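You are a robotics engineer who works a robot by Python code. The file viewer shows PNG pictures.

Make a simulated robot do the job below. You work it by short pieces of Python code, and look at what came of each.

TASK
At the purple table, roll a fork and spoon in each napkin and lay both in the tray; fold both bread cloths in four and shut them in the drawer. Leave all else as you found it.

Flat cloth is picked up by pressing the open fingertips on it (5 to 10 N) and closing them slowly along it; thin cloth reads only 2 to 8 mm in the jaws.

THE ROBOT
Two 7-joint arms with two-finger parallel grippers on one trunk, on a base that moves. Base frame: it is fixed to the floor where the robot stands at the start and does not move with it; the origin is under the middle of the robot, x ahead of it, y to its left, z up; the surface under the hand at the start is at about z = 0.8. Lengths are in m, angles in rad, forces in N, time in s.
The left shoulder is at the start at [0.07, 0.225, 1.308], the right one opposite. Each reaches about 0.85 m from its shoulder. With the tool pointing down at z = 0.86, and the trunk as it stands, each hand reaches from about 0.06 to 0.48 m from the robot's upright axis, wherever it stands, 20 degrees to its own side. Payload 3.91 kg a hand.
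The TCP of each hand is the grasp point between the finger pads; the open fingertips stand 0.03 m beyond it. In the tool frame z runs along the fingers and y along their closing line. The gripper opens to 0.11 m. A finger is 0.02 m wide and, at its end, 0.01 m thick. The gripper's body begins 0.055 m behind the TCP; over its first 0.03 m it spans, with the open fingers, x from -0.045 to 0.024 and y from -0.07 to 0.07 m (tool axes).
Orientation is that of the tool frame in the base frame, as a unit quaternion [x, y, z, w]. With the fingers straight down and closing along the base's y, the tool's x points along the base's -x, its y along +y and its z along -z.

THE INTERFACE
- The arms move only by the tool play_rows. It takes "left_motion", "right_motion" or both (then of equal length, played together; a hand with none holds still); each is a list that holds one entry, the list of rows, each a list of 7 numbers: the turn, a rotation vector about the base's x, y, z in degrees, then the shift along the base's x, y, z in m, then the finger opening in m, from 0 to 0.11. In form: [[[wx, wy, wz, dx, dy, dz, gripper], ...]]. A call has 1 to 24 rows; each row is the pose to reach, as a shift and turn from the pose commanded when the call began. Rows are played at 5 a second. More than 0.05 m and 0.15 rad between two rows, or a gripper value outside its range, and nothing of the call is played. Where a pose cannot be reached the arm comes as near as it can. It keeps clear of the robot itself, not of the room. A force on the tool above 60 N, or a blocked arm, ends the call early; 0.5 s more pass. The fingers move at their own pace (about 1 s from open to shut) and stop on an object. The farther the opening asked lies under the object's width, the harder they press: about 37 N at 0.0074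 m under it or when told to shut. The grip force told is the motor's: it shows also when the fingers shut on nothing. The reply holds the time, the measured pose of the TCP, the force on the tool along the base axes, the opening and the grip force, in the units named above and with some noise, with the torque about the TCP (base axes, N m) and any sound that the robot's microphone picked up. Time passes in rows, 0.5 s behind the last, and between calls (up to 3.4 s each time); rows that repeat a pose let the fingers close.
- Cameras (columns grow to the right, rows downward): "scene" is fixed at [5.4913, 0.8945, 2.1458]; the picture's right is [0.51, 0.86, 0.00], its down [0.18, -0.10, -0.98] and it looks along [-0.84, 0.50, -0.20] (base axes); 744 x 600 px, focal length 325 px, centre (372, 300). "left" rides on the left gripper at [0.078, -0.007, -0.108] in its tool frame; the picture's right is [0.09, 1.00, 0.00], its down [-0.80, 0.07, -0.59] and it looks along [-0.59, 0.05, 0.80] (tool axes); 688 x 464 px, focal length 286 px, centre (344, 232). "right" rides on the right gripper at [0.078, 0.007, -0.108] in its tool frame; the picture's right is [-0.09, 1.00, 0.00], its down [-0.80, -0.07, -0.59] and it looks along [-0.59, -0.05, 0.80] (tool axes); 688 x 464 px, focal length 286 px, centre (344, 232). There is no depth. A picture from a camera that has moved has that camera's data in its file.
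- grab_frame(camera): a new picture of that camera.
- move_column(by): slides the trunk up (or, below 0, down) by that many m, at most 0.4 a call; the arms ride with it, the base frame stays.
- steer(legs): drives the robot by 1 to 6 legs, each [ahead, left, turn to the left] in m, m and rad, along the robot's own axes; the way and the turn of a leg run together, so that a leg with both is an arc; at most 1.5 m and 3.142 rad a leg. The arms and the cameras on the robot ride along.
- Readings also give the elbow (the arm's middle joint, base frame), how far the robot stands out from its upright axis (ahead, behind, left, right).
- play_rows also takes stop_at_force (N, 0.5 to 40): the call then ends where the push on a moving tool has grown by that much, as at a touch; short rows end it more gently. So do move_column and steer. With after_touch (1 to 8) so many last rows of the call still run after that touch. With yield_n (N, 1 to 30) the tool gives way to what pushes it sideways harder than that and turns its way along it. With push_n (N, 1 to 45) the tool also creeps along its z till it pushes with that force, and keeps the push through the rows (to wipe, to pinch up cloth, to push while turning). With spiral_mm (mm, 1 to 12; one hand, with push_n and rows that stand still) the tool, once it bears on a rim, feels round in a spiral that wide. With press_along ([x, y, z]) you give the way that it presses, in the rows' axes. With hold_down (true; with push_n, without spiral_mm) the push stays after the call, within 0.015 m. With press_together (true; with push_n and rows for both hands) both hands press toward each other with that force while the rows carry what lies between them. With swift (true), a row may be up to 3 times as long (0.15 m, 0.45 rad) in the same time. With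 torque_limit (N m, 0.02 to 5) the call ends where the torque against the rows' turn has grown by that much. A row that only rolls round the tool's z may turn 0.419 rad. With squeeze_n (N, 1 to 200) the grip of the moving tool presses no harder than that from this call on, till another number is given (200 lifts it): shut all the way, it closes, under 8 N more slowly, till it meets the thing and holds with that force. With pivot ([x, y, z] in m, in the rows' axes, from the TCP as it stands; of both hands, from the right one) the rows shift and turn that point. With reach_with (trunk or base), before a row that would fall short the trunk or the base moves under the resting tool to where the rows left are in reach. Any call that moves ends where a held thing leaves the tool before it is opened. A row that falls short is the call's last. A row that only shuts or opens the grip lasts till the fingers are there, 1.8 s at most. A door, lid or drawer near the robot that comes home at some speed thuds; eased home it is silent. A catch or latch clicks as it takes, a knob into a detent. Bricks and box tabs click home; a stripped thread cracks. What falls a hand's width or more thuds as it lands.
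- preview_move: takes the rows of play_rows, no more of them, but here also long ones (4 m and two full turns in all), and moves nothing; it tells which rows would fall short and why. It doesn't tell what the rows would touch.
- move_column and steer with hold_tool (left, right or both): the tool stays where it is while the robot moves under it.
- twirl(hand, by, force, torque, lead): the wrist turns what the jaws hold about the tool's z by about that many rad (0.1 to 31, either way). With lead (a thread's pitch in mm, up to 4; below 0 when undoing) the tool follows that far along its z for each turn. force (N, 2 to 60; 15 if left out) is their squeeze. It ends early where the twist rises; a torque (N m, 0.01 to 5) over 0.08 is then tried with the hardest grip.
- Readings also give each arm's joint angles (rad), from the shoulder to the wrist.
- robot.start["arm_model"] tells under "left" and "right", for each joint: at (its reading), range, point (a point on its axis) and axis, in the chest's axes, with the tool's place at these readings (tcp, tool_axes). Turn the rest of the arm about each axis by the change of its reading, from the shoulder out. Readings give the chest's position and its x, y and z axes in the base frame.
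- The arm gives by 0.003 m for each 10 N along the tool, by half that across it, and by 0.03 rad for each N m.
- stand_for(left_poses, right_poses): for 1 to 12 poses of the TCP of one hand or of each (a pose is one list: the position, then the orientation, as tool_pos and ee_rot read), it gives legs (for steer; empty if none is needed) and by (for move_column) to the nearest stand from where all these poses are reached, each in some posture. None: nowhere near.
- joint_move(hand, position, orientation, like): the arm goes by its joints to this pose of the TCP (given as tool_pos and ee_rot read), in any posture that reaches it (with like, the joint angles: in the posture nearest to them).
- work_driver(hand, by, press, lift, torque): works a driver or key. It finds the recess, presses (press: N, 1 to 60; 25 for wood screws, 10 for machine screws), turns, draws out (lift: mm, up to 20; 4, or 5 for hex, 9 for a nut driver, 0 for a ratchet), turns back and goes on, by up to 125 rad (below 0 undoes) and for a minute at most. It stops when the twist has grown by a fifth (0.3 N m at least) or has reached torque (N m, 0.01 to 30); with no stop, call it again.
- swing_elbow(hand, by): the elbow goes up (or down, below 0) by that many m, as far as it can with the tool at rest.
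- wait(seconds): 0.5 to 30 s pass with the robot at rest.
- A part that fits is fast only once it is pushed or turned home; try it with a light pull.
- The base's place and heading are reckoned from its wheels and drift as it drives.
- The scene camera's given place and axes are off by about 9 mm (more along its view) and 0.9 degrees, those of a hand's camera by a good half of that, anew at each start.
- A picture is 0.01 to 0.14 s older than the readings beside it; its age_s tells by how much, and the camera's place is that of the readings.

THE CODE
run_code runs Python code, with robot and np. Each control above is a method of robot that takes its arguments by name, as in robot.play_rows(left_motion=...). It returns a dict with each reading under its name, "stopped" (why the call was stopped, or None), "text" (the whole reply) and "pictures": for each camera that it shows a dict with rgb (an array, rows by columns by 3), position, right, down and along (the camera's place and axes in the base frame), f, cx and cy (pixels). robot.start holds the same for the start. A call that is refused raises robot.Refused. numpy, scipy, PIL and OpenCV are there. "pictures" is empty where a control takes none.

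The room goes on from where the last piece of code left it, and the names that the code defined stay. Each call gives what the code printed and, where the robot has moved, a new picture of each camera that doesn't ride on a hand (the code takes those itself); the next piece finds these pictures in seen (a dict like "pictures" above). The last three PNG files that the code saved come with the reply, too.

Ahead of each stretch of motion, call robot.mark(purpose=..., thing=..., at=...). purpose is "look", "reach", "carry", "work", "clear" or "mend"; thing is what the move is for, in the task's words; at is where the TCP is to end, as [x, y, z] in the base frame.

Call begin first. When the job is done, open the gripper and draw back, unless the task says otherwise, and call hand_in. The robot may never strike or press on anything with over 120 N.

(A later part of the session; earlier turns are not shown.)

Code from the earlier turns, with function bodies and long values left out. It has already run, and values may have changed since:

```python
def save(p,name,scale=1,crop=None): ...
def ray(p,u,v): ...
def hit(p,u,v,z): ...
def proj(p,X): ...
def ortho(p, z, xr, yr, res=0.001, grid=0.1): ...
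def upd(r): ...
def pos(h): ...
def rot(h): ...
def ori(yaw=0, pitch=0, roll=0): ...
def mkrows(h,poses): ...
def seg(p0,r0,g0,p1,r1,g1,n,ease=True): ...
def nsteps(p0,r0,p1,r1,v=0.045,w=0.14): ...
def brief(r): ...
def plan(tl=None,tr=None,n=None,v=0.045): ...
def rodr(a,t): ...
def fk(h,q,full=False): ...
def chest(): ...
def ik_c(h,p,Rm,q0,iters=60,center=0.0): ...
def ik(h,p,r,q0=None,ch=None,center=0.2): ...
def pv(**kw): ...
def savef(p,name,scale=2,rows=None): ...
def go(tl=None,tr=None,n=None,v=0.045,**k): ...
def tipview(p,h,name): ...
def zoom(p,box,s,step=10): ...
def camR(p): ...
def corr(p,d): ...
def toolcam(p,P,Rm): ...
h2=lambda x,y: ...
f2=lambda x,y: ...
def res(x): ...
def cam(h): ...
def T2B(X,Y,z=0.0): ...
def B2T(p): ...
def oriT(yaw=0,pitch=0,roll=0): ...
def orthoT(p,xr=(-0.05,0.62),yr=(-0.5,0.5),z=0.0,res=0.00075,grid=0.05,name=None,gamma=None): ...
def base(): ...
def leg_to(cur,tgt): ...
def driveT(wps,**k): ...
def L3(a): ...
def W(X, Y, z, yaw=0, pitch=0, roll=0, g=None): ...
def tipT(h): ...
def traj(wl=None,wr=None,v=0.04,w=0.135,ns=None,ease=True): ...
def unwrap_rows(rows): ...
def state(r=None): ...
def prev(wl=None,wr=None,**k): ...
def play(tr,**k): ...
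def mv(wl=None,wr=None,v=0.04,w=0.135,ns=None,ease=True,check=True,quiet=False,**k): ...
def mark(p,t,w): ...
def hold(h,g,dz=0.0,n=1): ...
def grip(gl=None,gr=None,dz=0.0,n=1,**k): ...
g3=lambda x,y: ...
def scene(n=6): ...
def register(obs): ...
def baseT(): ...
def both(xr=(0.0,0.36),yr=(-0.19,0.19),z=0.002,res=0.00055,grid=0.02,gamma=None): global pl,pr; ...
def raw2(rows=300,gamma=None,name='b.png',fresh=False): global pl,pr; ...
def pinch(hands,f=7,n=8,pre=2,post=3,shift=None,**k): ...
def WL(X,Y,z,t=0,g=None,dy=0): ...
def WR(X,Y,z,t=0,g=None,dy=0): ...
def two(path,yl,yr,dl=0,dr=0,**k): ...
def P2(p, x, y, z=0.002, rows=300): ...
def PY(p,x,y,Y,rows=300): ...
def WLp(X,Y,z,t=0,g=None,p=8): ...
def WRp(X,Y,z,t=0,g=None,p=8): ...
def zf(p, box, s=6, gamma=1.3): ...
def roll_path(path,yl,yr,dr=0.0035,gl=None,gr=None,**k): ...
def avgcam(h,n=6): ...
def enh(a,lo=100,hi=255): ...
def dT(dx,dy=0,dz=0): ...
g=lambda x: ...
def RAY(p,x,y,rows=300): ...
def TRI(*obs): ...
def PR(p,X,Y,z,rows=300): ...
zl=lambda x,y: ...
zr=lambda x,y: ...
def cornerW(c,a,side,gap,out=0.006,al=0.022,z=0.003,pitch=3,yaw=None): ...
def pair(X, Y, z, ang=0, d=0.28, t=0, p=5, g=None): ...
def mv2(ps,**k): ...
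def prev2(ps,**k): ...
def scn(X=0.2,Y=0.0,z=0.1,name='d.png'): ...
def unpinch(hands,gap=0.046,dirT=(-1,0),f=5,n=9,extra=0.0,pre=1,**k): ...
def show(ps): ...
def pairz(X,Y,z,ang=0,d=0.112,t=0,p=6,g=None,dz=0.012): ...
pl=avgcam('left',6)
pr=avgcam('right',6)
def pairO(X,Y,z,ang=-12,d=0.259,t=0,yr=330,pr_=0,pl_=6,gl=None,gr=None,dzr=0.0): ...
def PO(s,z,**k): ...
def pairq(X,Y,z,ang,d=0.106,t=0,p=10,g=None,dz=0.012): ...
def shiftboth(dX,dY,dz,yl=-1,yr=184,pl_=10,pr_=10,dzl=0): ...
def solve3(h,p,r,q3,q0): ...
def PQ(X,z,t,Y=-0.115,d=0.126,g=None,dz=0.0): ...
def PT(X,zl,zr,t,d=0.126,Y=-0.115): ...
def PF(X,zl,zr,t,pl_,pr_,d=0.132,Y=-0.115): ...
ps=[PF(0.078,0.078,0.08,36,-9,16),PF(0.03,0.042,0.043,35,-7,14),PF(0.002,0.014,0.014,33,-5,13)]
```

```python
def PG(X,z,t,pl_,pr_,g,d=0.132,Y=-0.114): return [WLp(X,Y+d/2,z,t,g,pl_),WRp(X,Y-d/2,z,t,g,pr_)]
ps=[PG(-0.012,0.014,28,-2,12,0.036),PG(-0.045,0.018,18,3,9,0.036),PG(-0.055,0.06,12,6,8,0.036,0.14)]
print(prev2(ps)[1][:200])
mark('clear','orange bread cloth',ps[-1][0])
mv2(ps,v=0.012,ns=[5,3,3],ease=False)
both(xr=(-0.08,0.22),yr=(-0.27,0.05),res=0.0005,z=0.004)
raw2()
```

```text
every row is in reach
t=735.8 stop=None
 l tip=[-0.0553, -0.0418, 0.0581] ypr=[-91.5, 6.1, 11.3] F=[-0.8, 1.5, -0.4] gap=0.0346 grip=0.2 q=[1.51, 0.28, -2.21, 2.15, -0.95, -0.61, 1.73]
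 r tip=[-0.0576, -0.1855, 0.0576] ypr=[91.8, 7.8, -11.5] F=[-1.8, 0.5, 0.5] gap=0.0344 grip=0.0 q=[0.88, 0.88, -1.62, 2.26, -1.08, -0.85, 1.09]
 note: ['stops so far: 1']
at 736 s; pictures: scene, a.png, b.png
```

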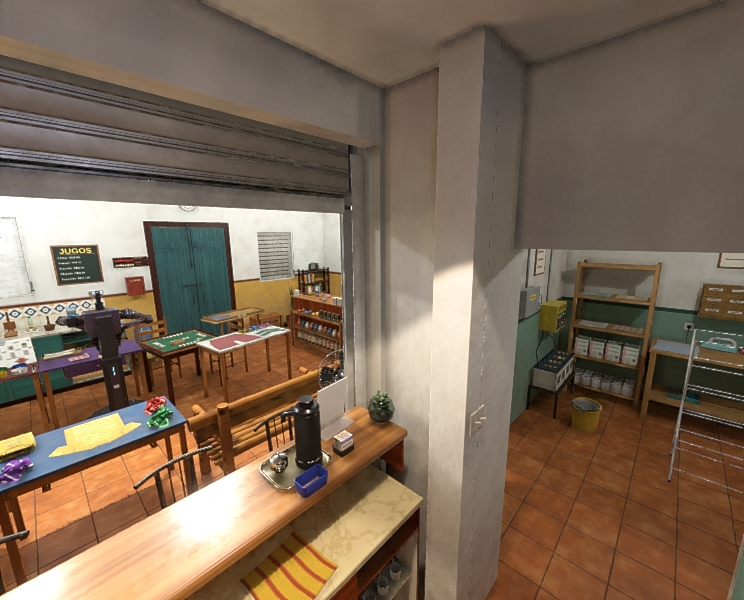

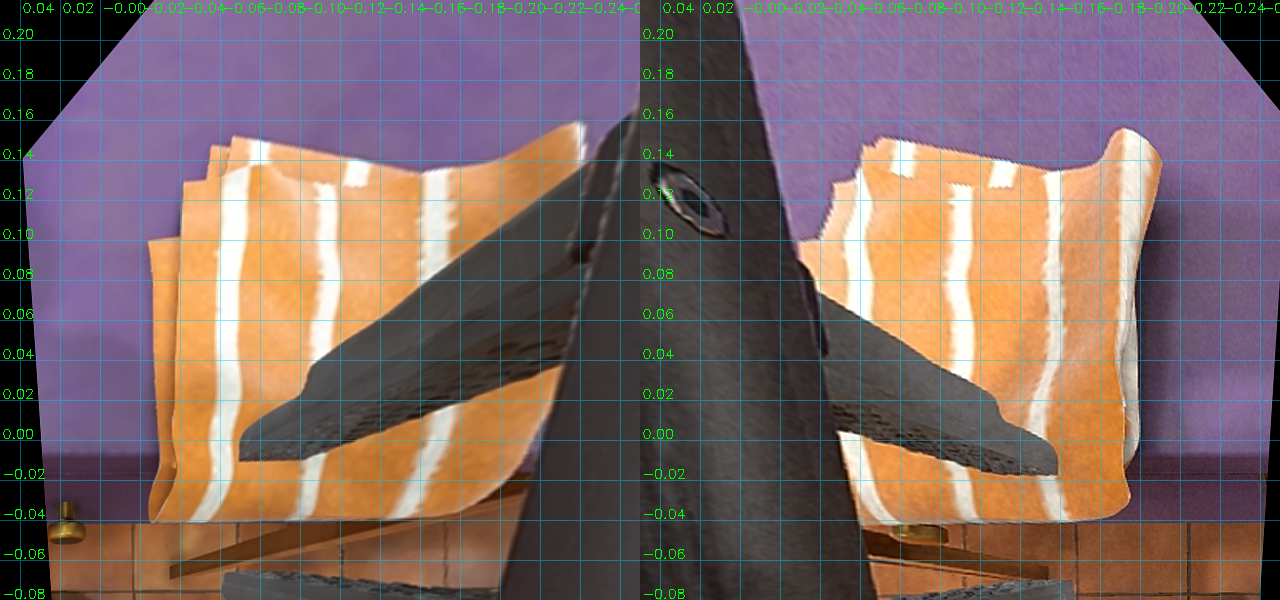

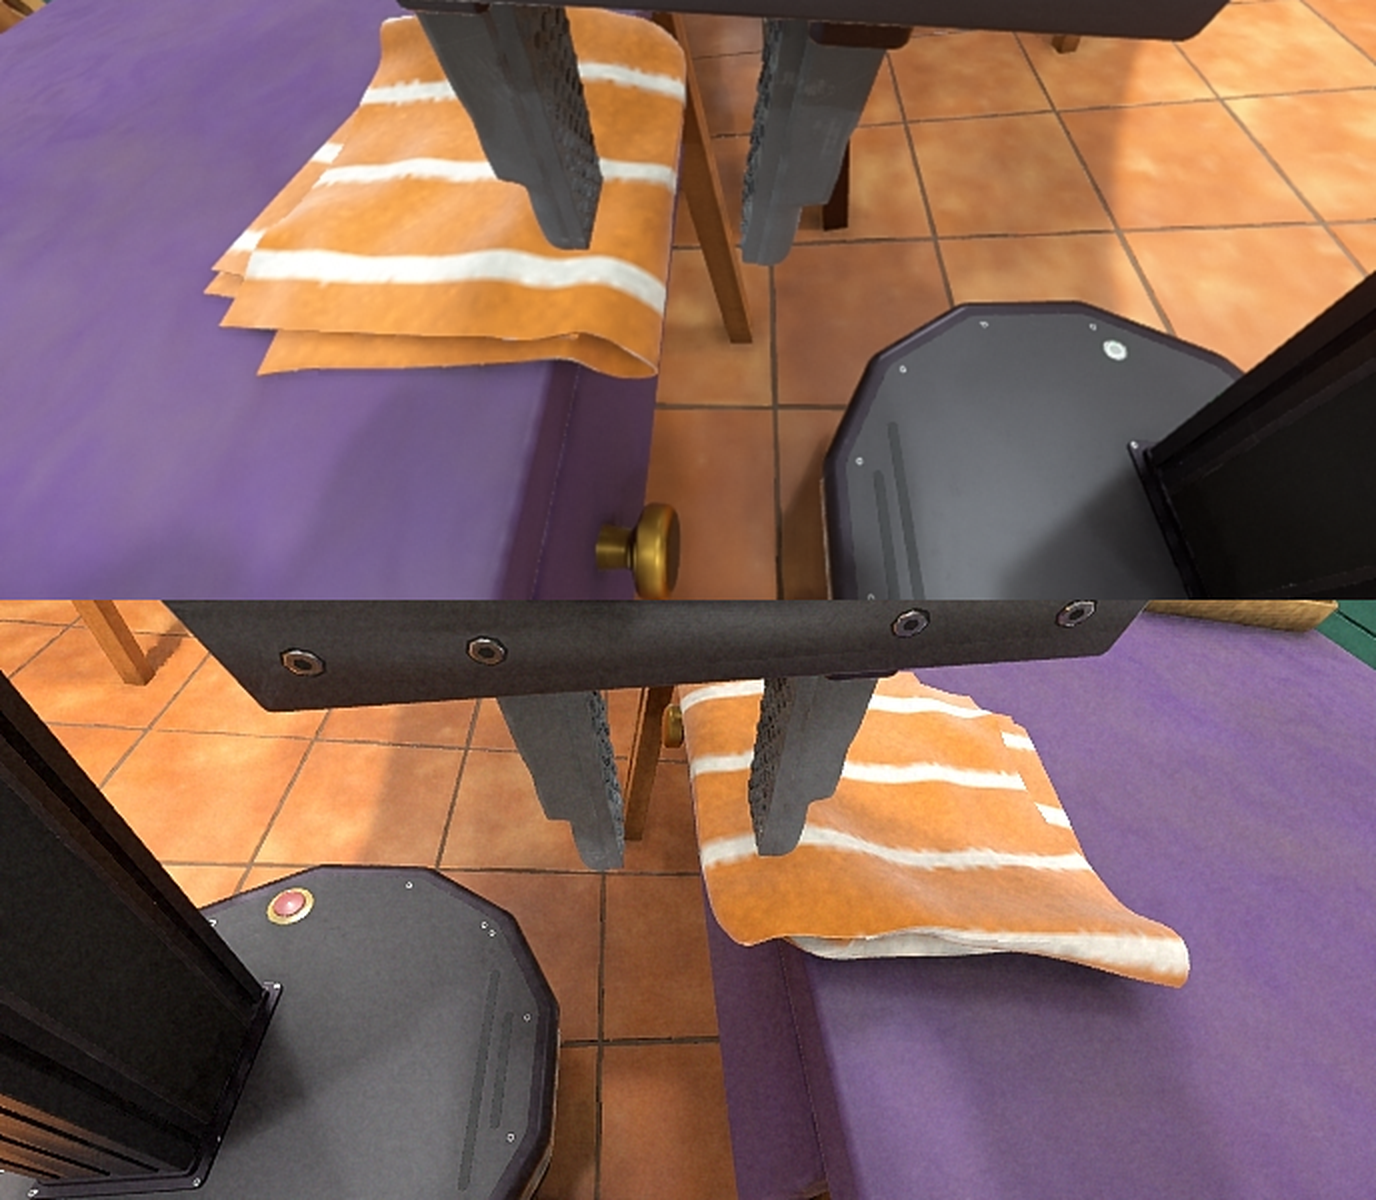

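```python
for nm,xy in dict(bot=(258,374),top=(220,326),in1=(205,293),in2=(212,268),crest=(655,375)).items(): print(nm,P2(pl,*xy,0.003))
wl=[W(0.0,-0.035,0.07,-90,15,0,0.0),W(0.088,-0.040,0.04,-90,28,0,0.0),W(0.088,-0.040,0.005,-90,28,0,0.0),W(0.128,-0.053,0.005,-90,28,0,0.0)]
wr=[W(0.02,-0.165,0.075,90,15,0,0.0),W(0.142,-0.105,0.045,90,30,0,0.0),W(0.142,-0.10,0.0065,90,30,0,0.0),W(0.142,-0.10,0.0065,90,30,0,0.0)]
print(prev(wl,wr,v=0.02))
```

```text
bot [ 0.1005 -0.0245  0.003 ]
top [ 0.13  -0.042  0.003]
in1 [ 0.148  -0.0559  0.003 ]
in2 [ 0.1536 -0.0673  0.003 ]
crest [-0.0403 -0.0254  0.003 ]
(17, 'every row is in reach')
at 736 s; pictures: scene
```

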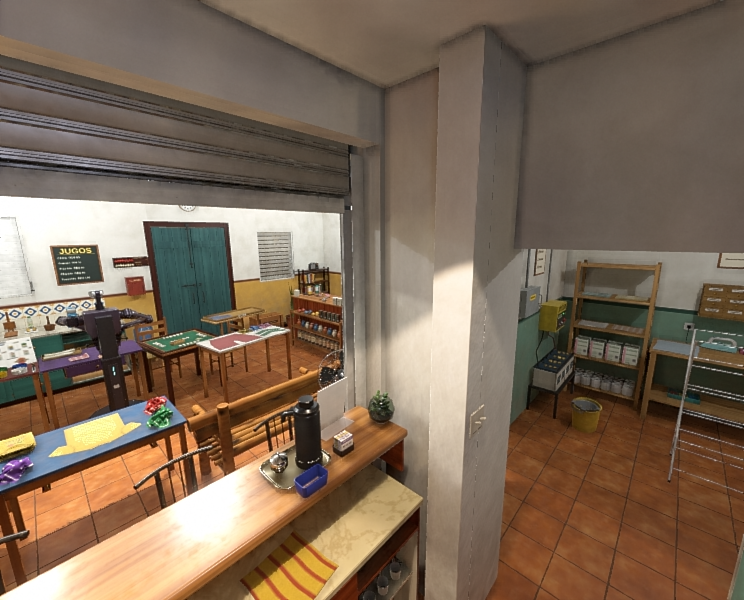

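```python
state()
raw2(fresh=True,name='b.png')
both((-0.12,0.32),(-0.32,0.32),0.005,0.0007,True)
print(wl); print(wr)
```

```text
t=735.8 stop=None
 l tip=[-0.0553, -0.0418, 0.0581] ypr=[-91.5, 6.1, 11.3] F=[-0.8, 1.5, -0.4] gap=0.0346 grip=0.2 q=[1.51, 0.28, -2.21, 2.15, -0.95, -0.61, 1.73]
 r tip=[-0.0576, -0.1855, 0.0576] ypr=[91.8, 7.8, -11.5] F=[-1.8, 0.5, 0.5] gap=0.0344 grip=0.0 q=[0.88, 0.88, -1.62, 2.26, -1.08, -0.85, 1.09]
 note: ['stops so far: 1']
[(array([ 0.85984923, -0.0337262 ,  0.89847777]), Rotation.from_matrix(array([[ 2.74615939e-01, -9.58734380e-01, -7.35831190e-02],
                            [-9.26066298e-01, -2.84303340e-01,  2.48138717e-01],
                            [-2.58819045e-01, -1.38777878e-17, -9.65925826e-01]])), 0.0), (array([ 0.77585576, -0.06001002,  0.86598843]), Rotation.from_matrix(array([[ 2.51024950e-01, -9.58734380e-01, -1.33472333e-01],
                            [-8.46512213e-01, -2.84303340e-01,  4.50098528e-01],
                            [-4.69471563e-01, -2.77555756e-17, -8.82947593e-01]])), 0.0), (array([ 0.77585576, -0.06001002,  0.83098843]), Rotation.from_matrix(array([[ 2.51024950e-01, -9.58734380e-01, -1.33472333e-01],
                            [-8.46512213e-01, -2.84303340e-01,  4.50098528e-01],
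                            [-4.69471563e-01, -2.77555756e-17, -8.82947593e-01]])), 0.0), (array([ 0.73381044, -0.05891861,  0.83098843]), Rotation.from_matrix(array([[ 2.51024950e-01, -9.58734380e-01, -1.33472333e-01],
                            [-8.46512213e-01, -2.84303340e-01,  4.50098528e-01],
                            [-4.69471563e-01, -2.77555756e-17, -8.82947593e-01]])), 0.0)]
[(array([0.79930012, 0.10011152, 0.90347777]), Rotation.from_matrix(array([[-2.74615939e-01,  9.58734380e-01,  7.35831190e-02],
                            [ 9.26066298e-01,  2.84303340e-01, -2.48138717e-01],
                            [-2.58819045e-01, -1.38777878e-17, -9.65925826e-01]])), 0.0), (array([0.69733567, 0.01483931, 0.87048076]), Rotation.from_matrix(array([[-0.24621391,  0.95873438,  0.14215167],
                            [ 0.83028833,  0.28430334, -0.47936719],
                            [-0.5       ,  0.        , -0.8660254 ]])), 0.0), (array([0.69875718, 0.01004564, 0.83198076]), Rotation.from_matrix(array([[-0.24621391,  0.95873438,  0.14215167],
                            [ 0.83028833,  0.28430334, -0.47936719],
                            [-0.5       ,  0.        , -0.8660254 ]])), 0.0), (array([0.69875718, 0.01004564, 0.83198076]), Rotation.from_matrix(array([[-0.24621391,  0.95873438,  0.14215167],
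                            [ 0.83028833,  0.28430334, -0.47936719],
                            [-0.5       ,  0.        , -0.8660254 ]])), 0.0)]
at 736 s; pictures: b.png, a.png
```

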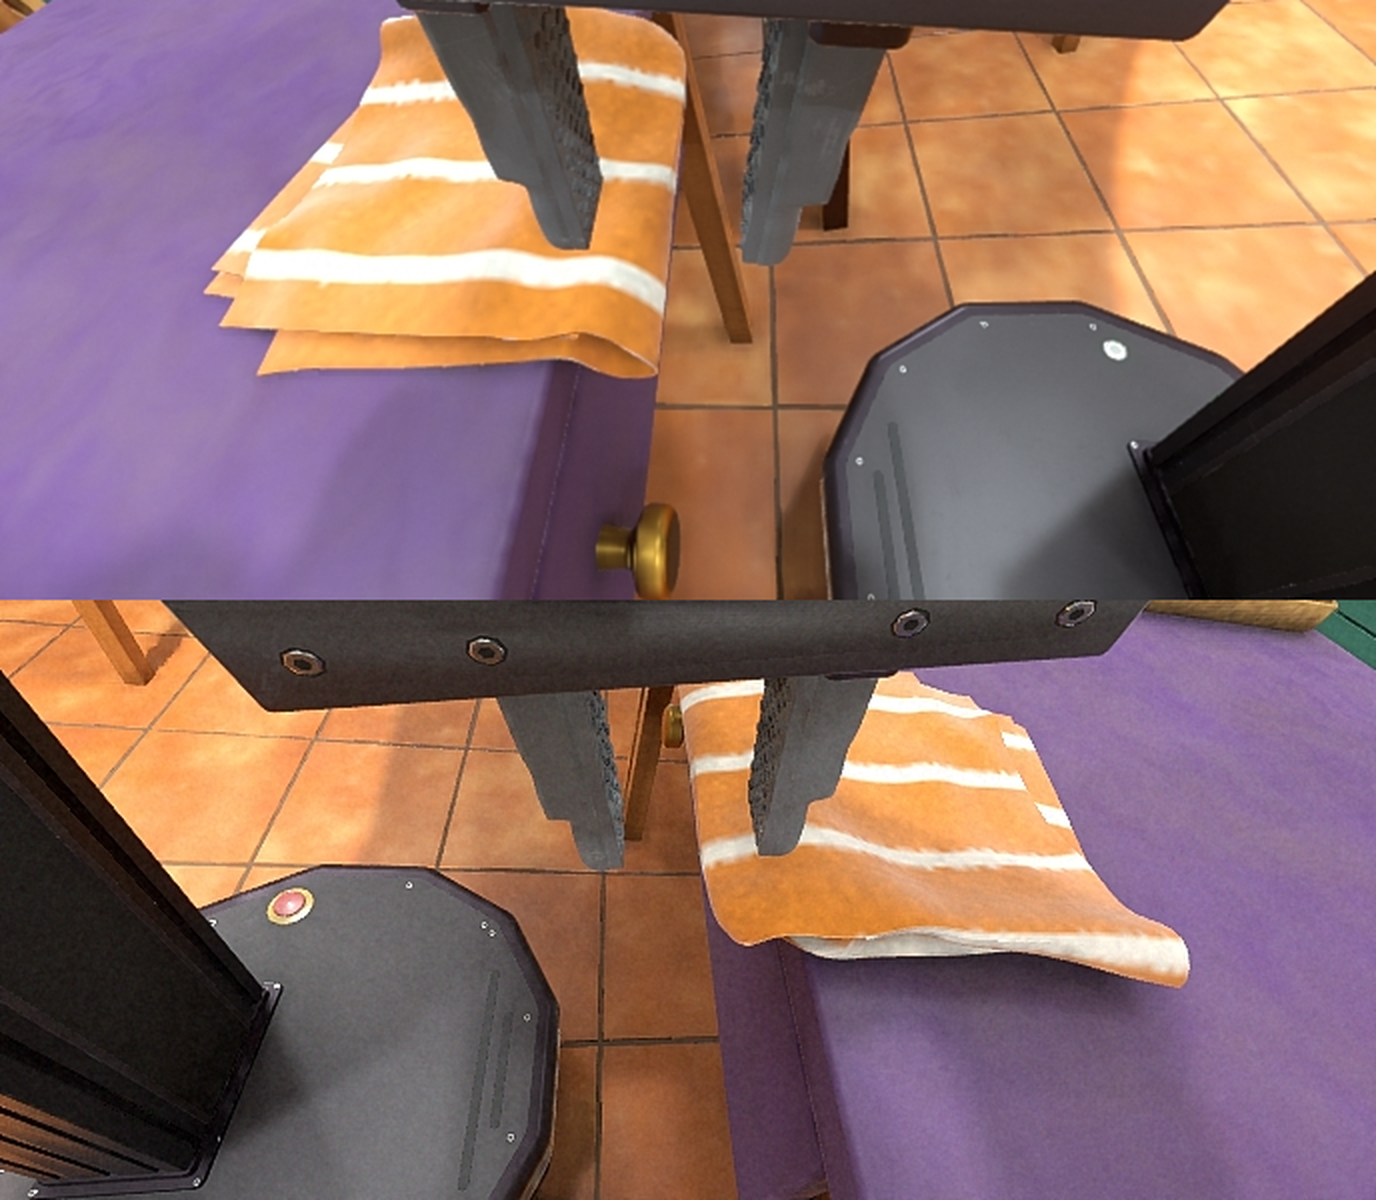

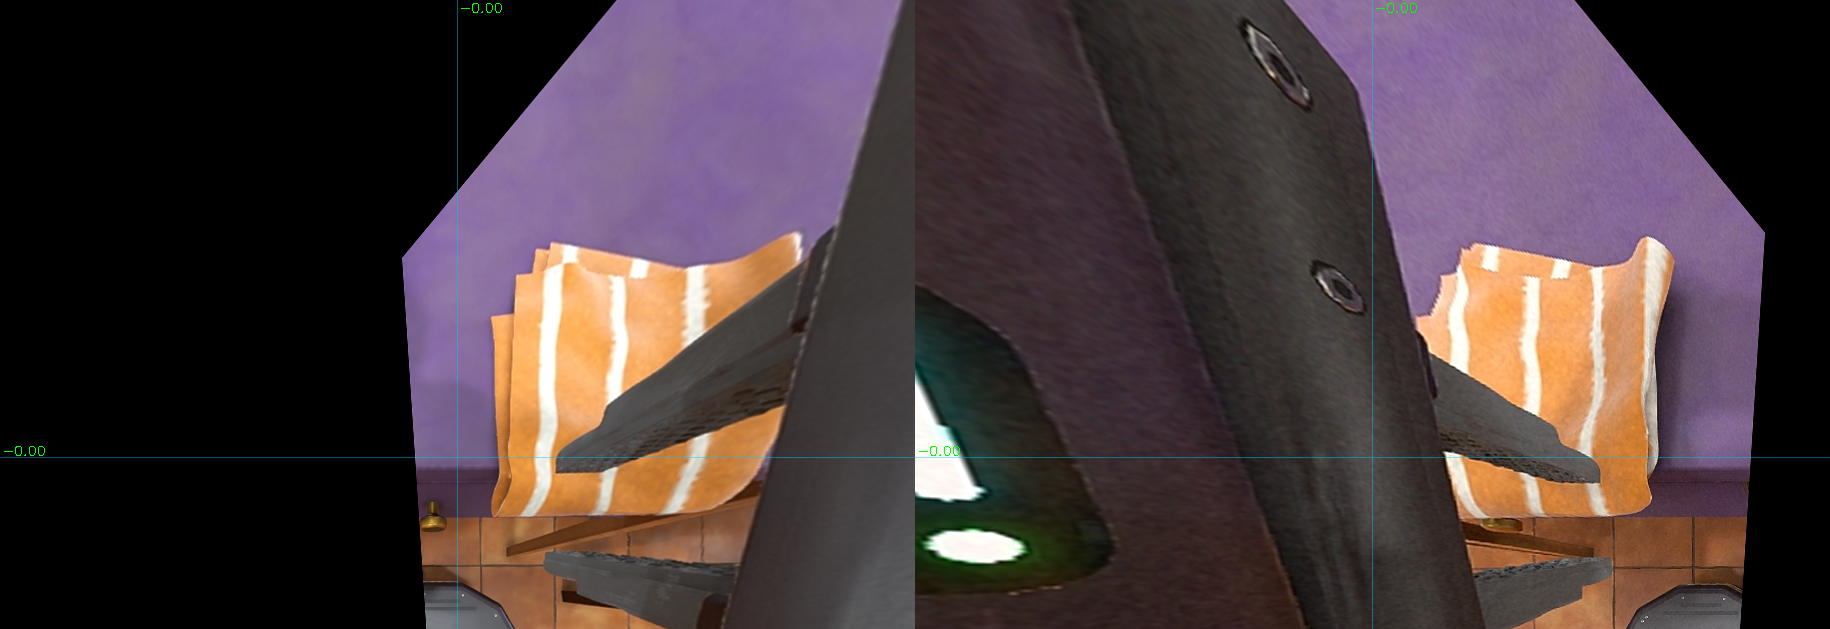

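```python
mark('work','orange bread cloth',wl[3])
r=mv(wl[:2],wr[:2])
raw2(fresh=True,name='b.png')
both((-0.06,0.22),(-0.24,0.04),0.004,0.0004,0.02)
```

```text
t=739.1 stop=None
 l tip=[0.0878, -0.0407, 0.0405] ypr=[-90.3, 27.9, 0.3] F=[-2.0, 1.6, 1.8] gap=0.0000 grip=0.0 q=[1.43, 0.61, -2.13, 1.7, -0.52, 0.05, 1.03]
 r tip=[0.1425, -0.1047, 0.0451] ypr=[90.1, 30.0, -0.1] F=[0.4, -1.8, -0.1] gap=0.0000 grip=16.3 q=[0.99, 0.58, -1.42, 1.43, -0.96, -0.04, 0.66]
 note: ['stops so far: 1']
at 739 s; pictures: scene, b.png, a.png
```

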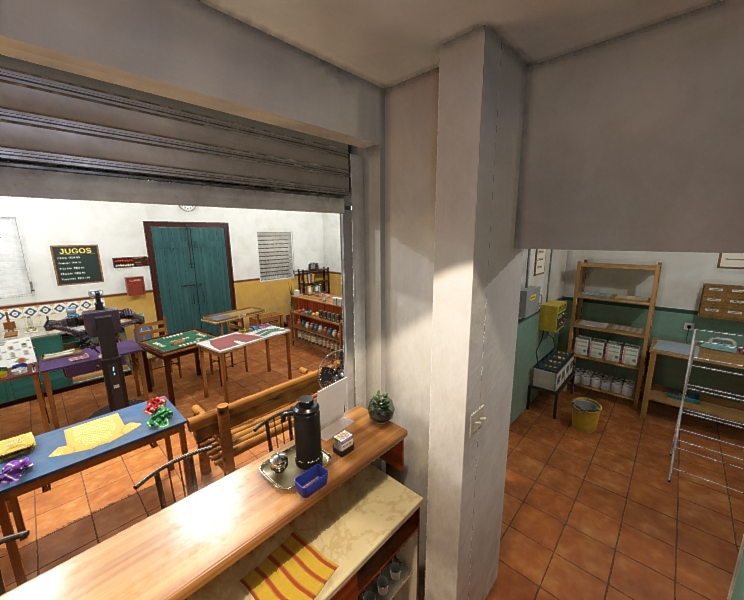

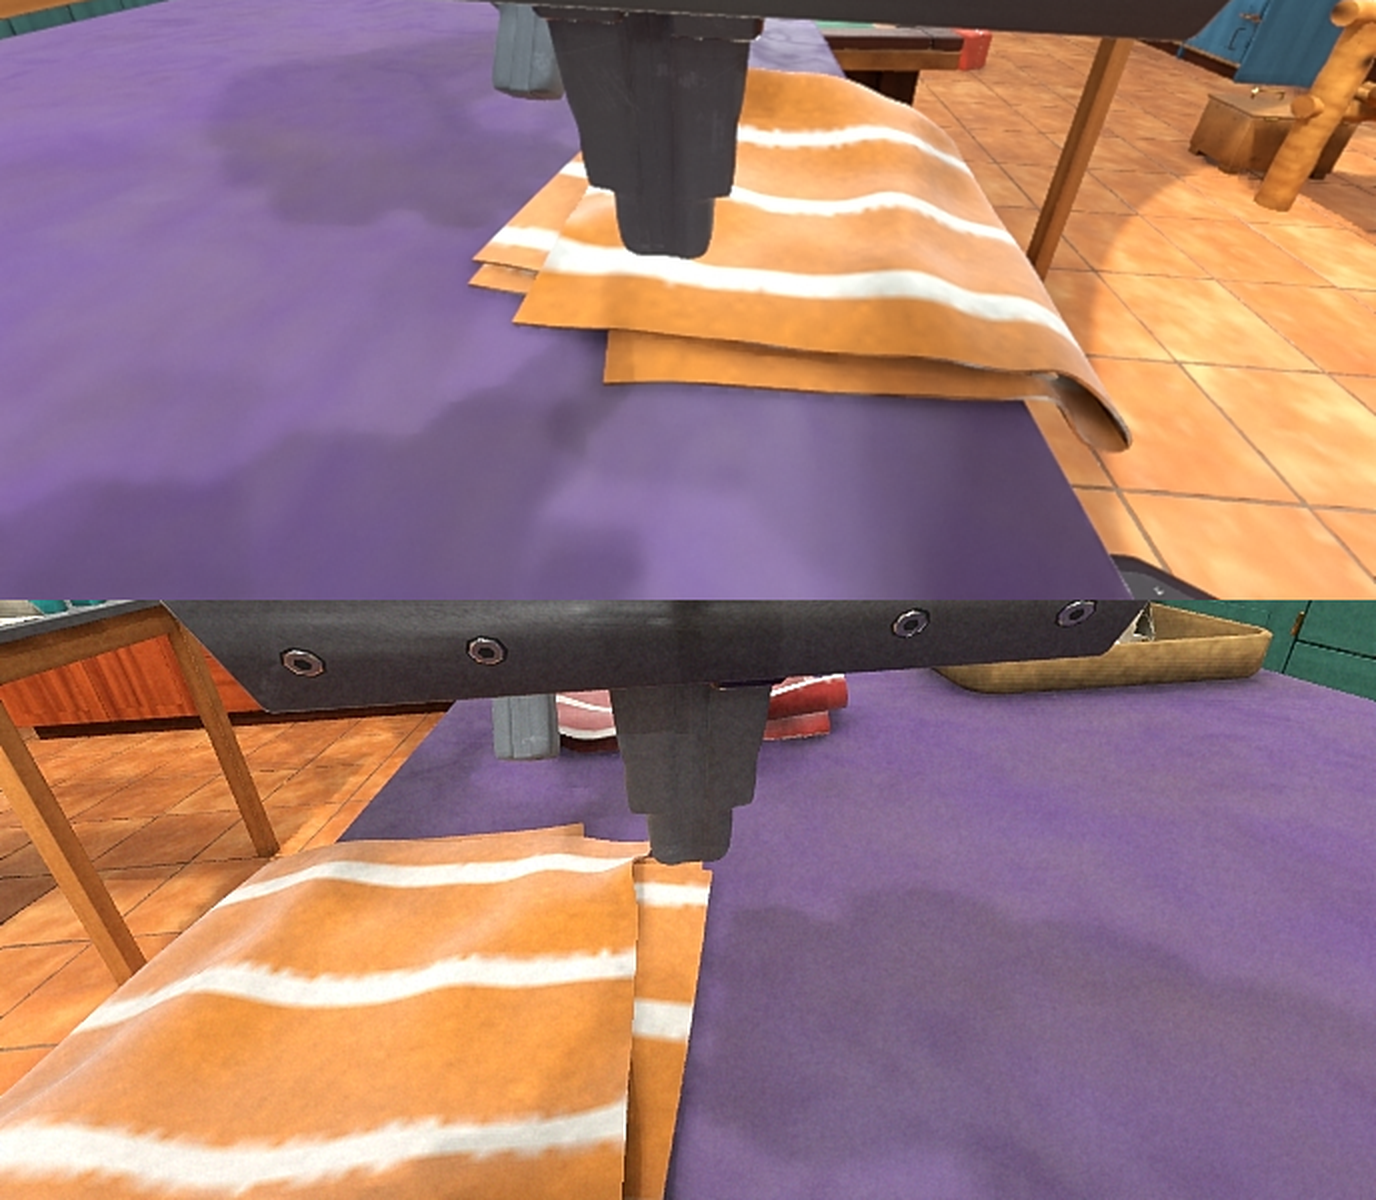

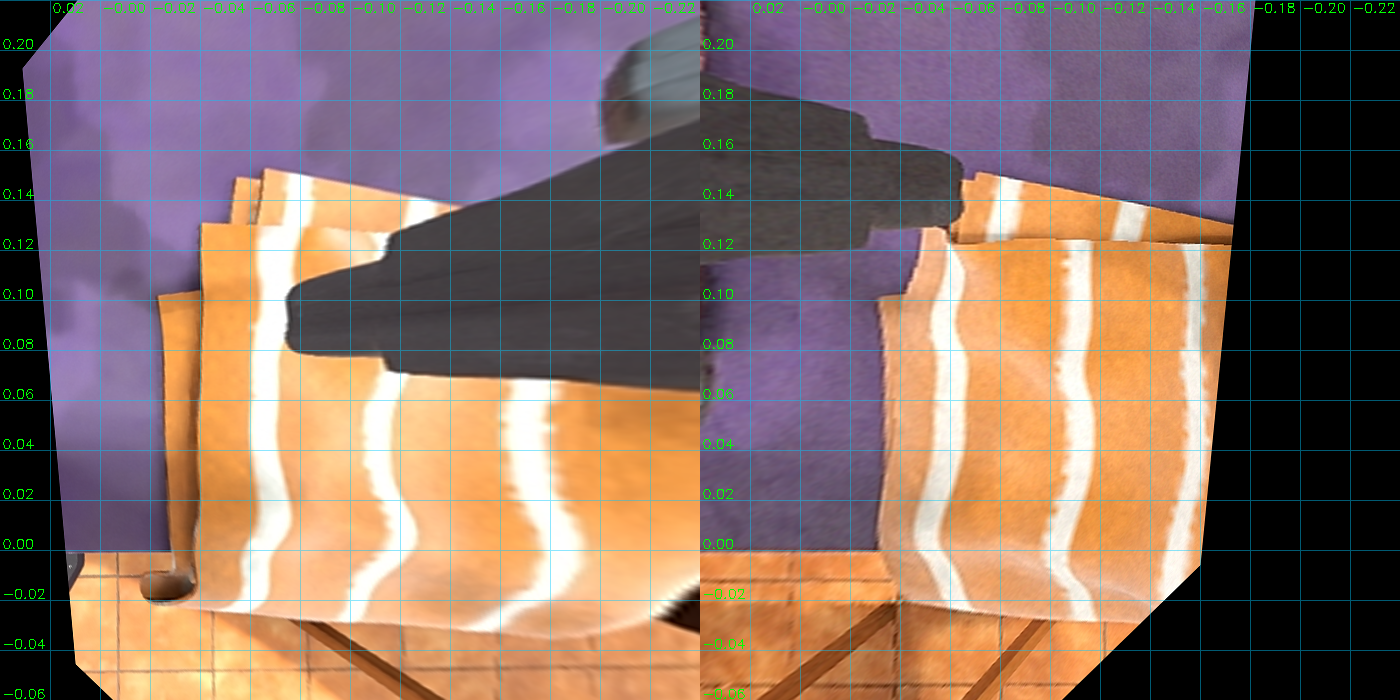

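```python
r=mv(wl[2:3],wr[2:3],v=0.02)
raw2(fresh=True,name='b.png')
```

```text
t=740.0 stop=None
 l tip=[0.0877, -0.0407, 0.0065] ypr=[-89.7, 28.3, -0.1] F=[-2.1, 0.3, 4.5] gap=0.0000 grip=0.0 q=[1.35, 0.57, -2.13, 1.61, -0.48, 0.06, 0.99]
 r tip=[0.1424, -0.0993, 0.0076] ypr=[90.0, 30.1, -0.2] F=[-2.1, -2.6, 2.1] gap=0.0000 grip=15.8 q=[0.95, 0.52, -1.45, 1.32, -0.89, -0.04, 0.6]
 note: ['stops so far: 1']
at 740 s; pictures: scene, b.png
```

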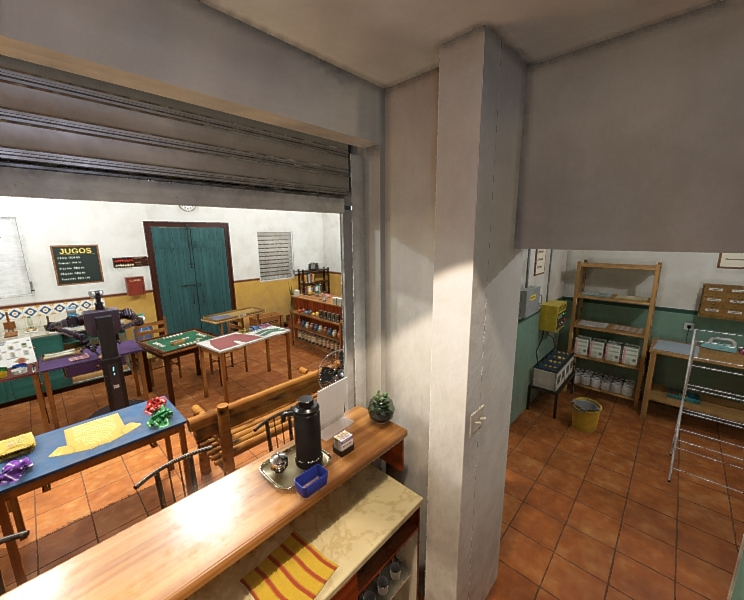

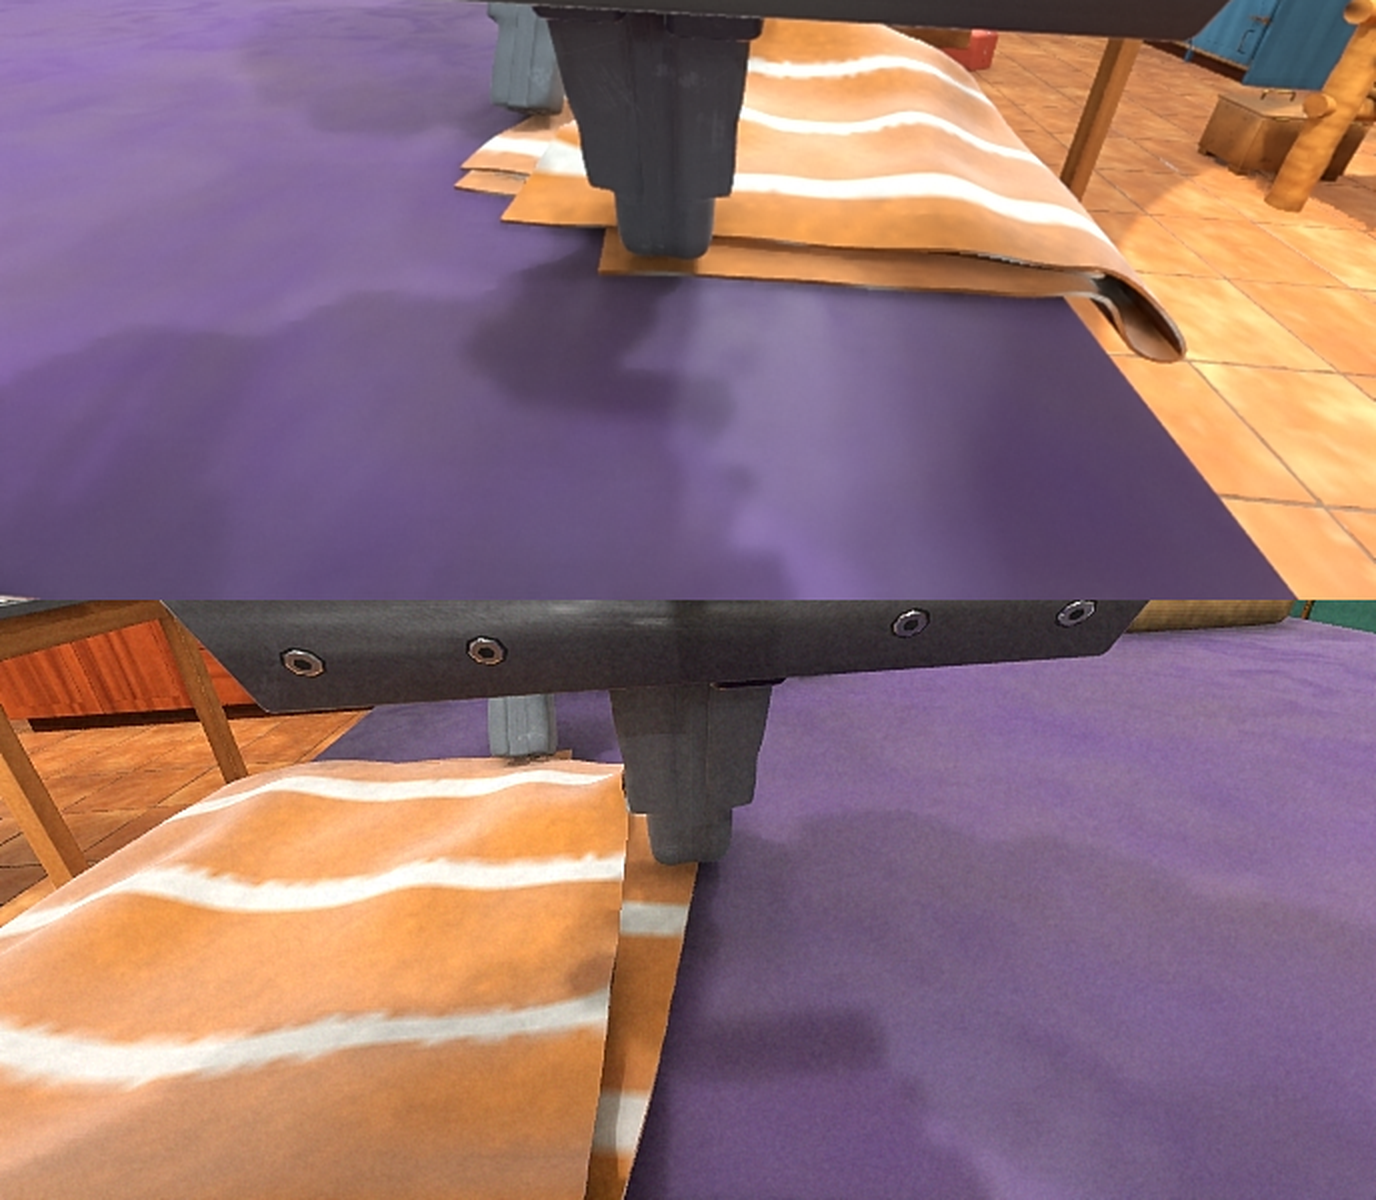

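```python
r=mv([W(0.108,-0.0465,0.0048,-90,28,0,0.0)],[W(0.142,-0.10,0.0053,90,30,0,0.0)],ns=[6])
raw2(fresh=True,name='b.png')
```

```text
t=741.7 stop=None
 l tip=[0.1068, -0.0466, 0.0064] ypr=[-89.8, 28.1, -0.3] F=[-0.2, 1.0, 9.4] gap=0.0000 grip=0.1 q=[1.36, 0.52, -2.14, 1.53, -0.48, 0.11, 1.0]
 r tip=[0.142, -0.0994, 0.0074] ypr=[89.9, 30.0, 0.1] F=[-1.0, -1.9, 4.4] gap=0.0000 grip=15.5 q=[0.95, 0.52, -1.45, 1.31, -0.9, -0.03, 0.59]
 note: ['stops so far: 1']
at 742 s; pictures: scene, b.png
```

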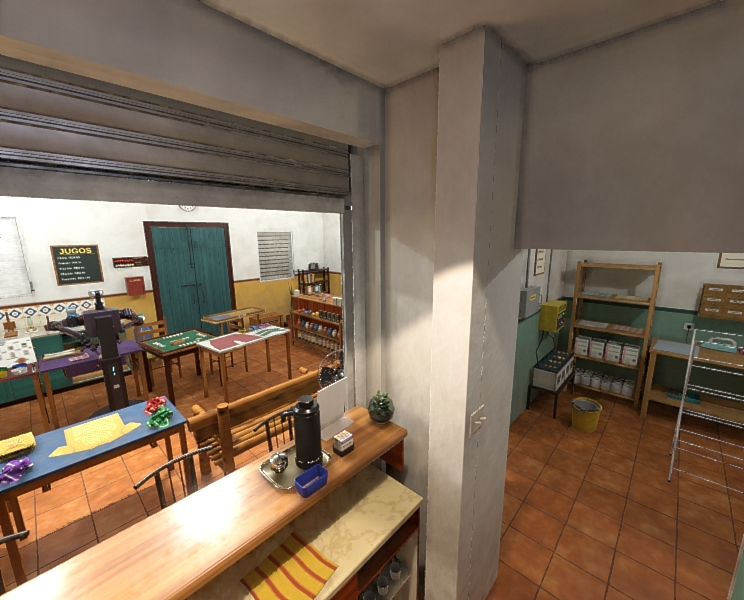

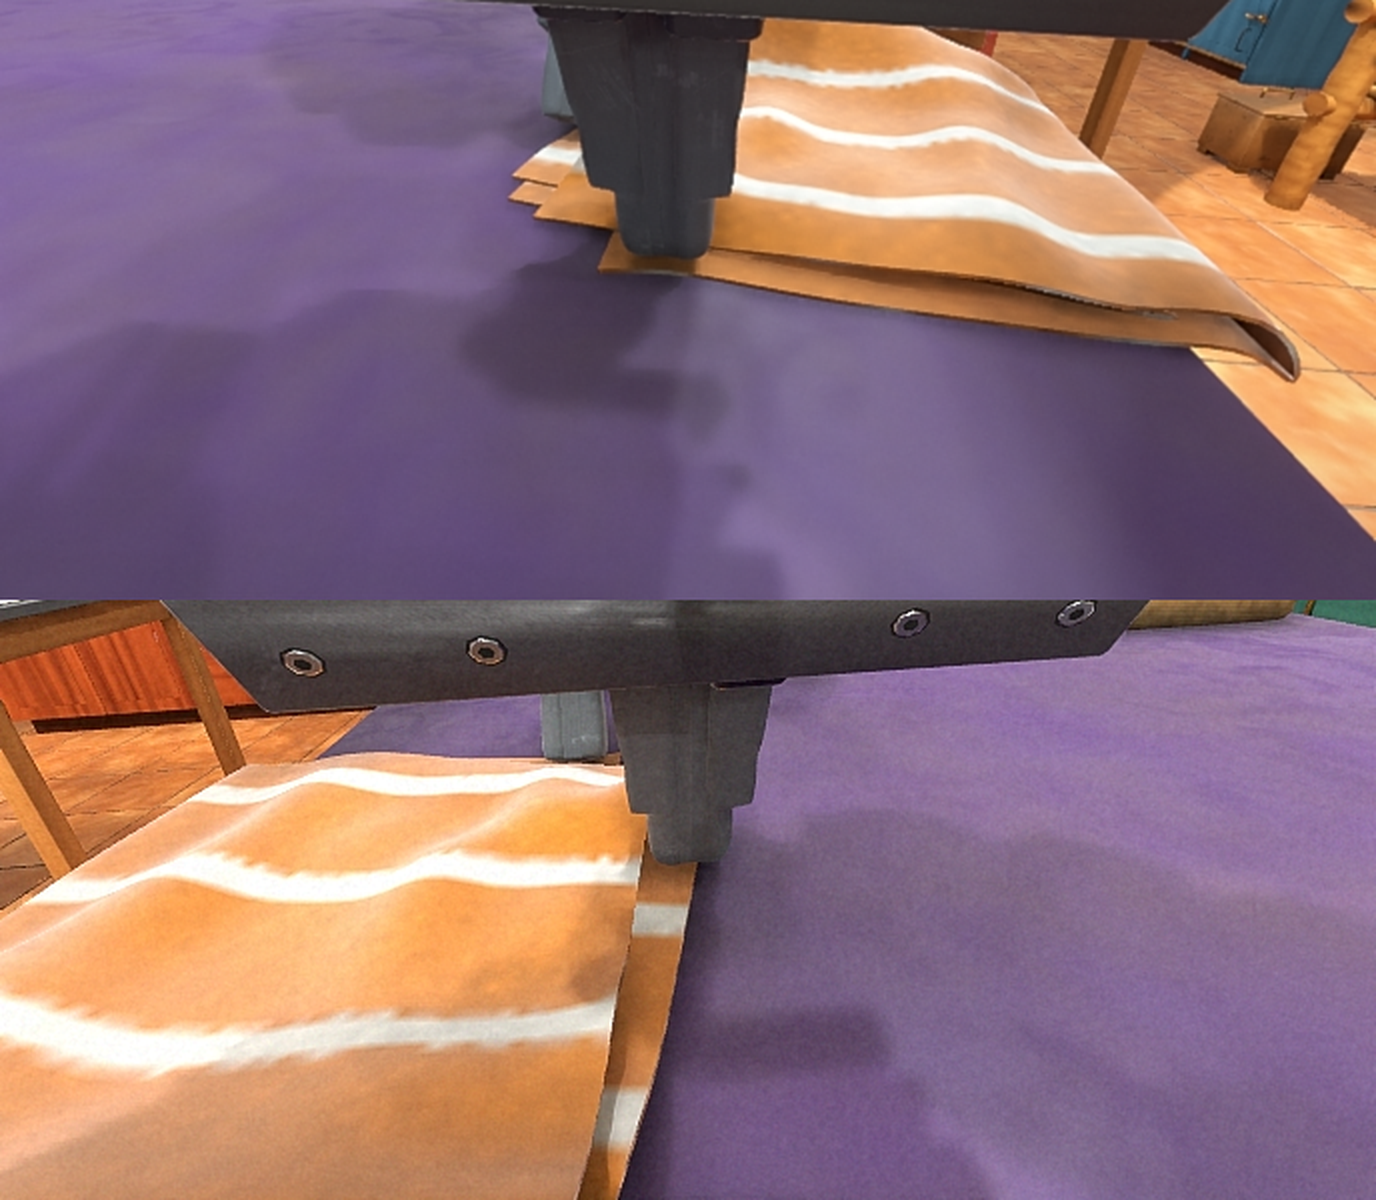

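```python
for n,(x,y,z) in dict(bot=(598,268,0.001),top=(535,215,0.006),i1=(510,197,0.002),i2=(513,175,0.004)).items(): print(n,P2(pl,x,y,z))
both((-0.06,0.22),(-0.24,0.04),0.004,0.0004,0.02)
```

```text
bot [ 0.1221 -0.033   0.001 ]
top [ 0.1402 -0.0449  0.006 ]
i1 [ 0.1517 -0.0583  0.002 ]
i2 [ 0.1537 -0.0667  0.004 ]
at 742 s; pictures: a.png
```

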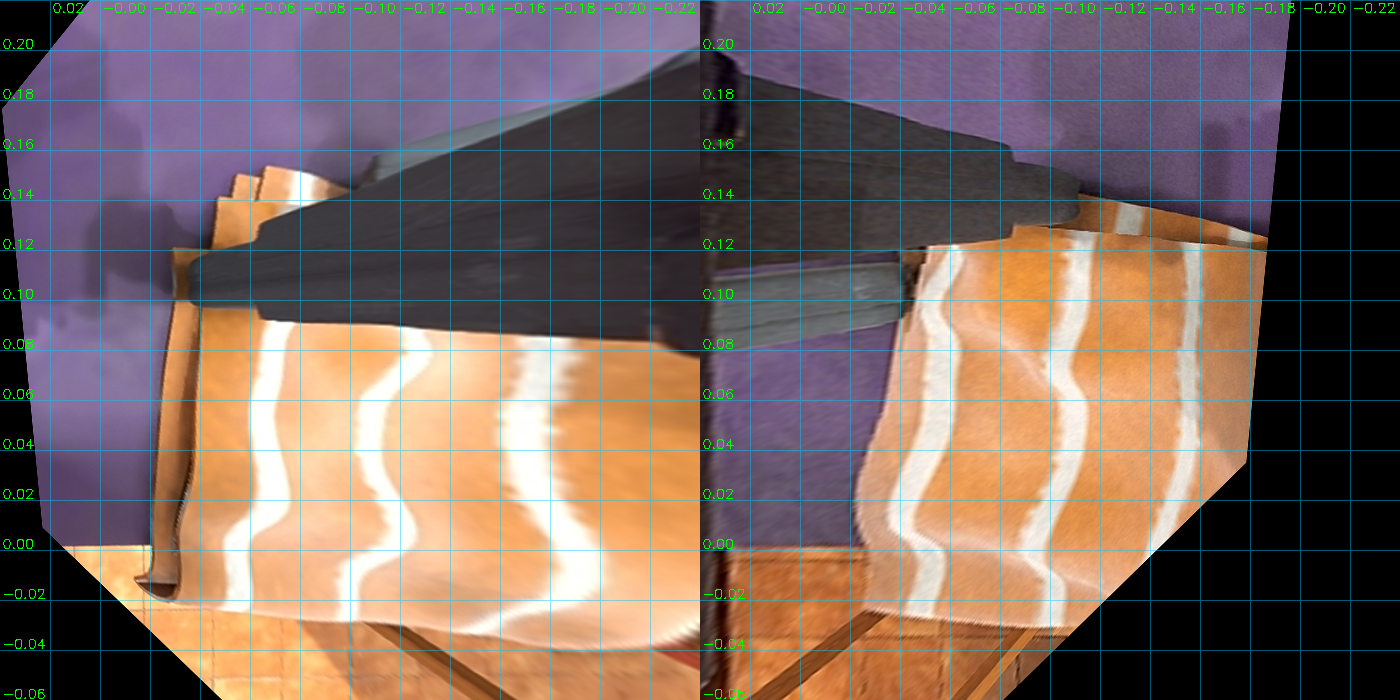

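```python
r=mv([W(0.126,-0.055,0.0052,-90,28,0,0.0)],[W(0.142,-0.10,0.0053,90,30,0,0.0)],ns=[6])
raw2(fresh=True,name='b.png')
both((-0.06,0.22),(-0.24,0.04),0.004,0.0004,0.02)
```

```text
t=743.3 stop=None
 l tip=[0.126, -0.0545, 0.0063] ypr=[-90.1, 27.9, 0.0] F=[1.5, 1.3, 10.7] gap=0.0000 grip=0.0 q=[1.35, 0.47, -2.12, 1.44, -0.5, 0.15, 1.0]
 r tip=[0.1419, -0.0995, 0.0074] ypr=[90.1, 30.2, 0.1] F=[-0.5, -2.4, 7.5] gap=0.0000 grip=15.9 q=[0.95, 0.52, -1.45, 1.3, -0.9, -0.03, 0.59]
 note: ['stops so far: 1']
at 743 s; pictures: scene, b.png, a.png
```

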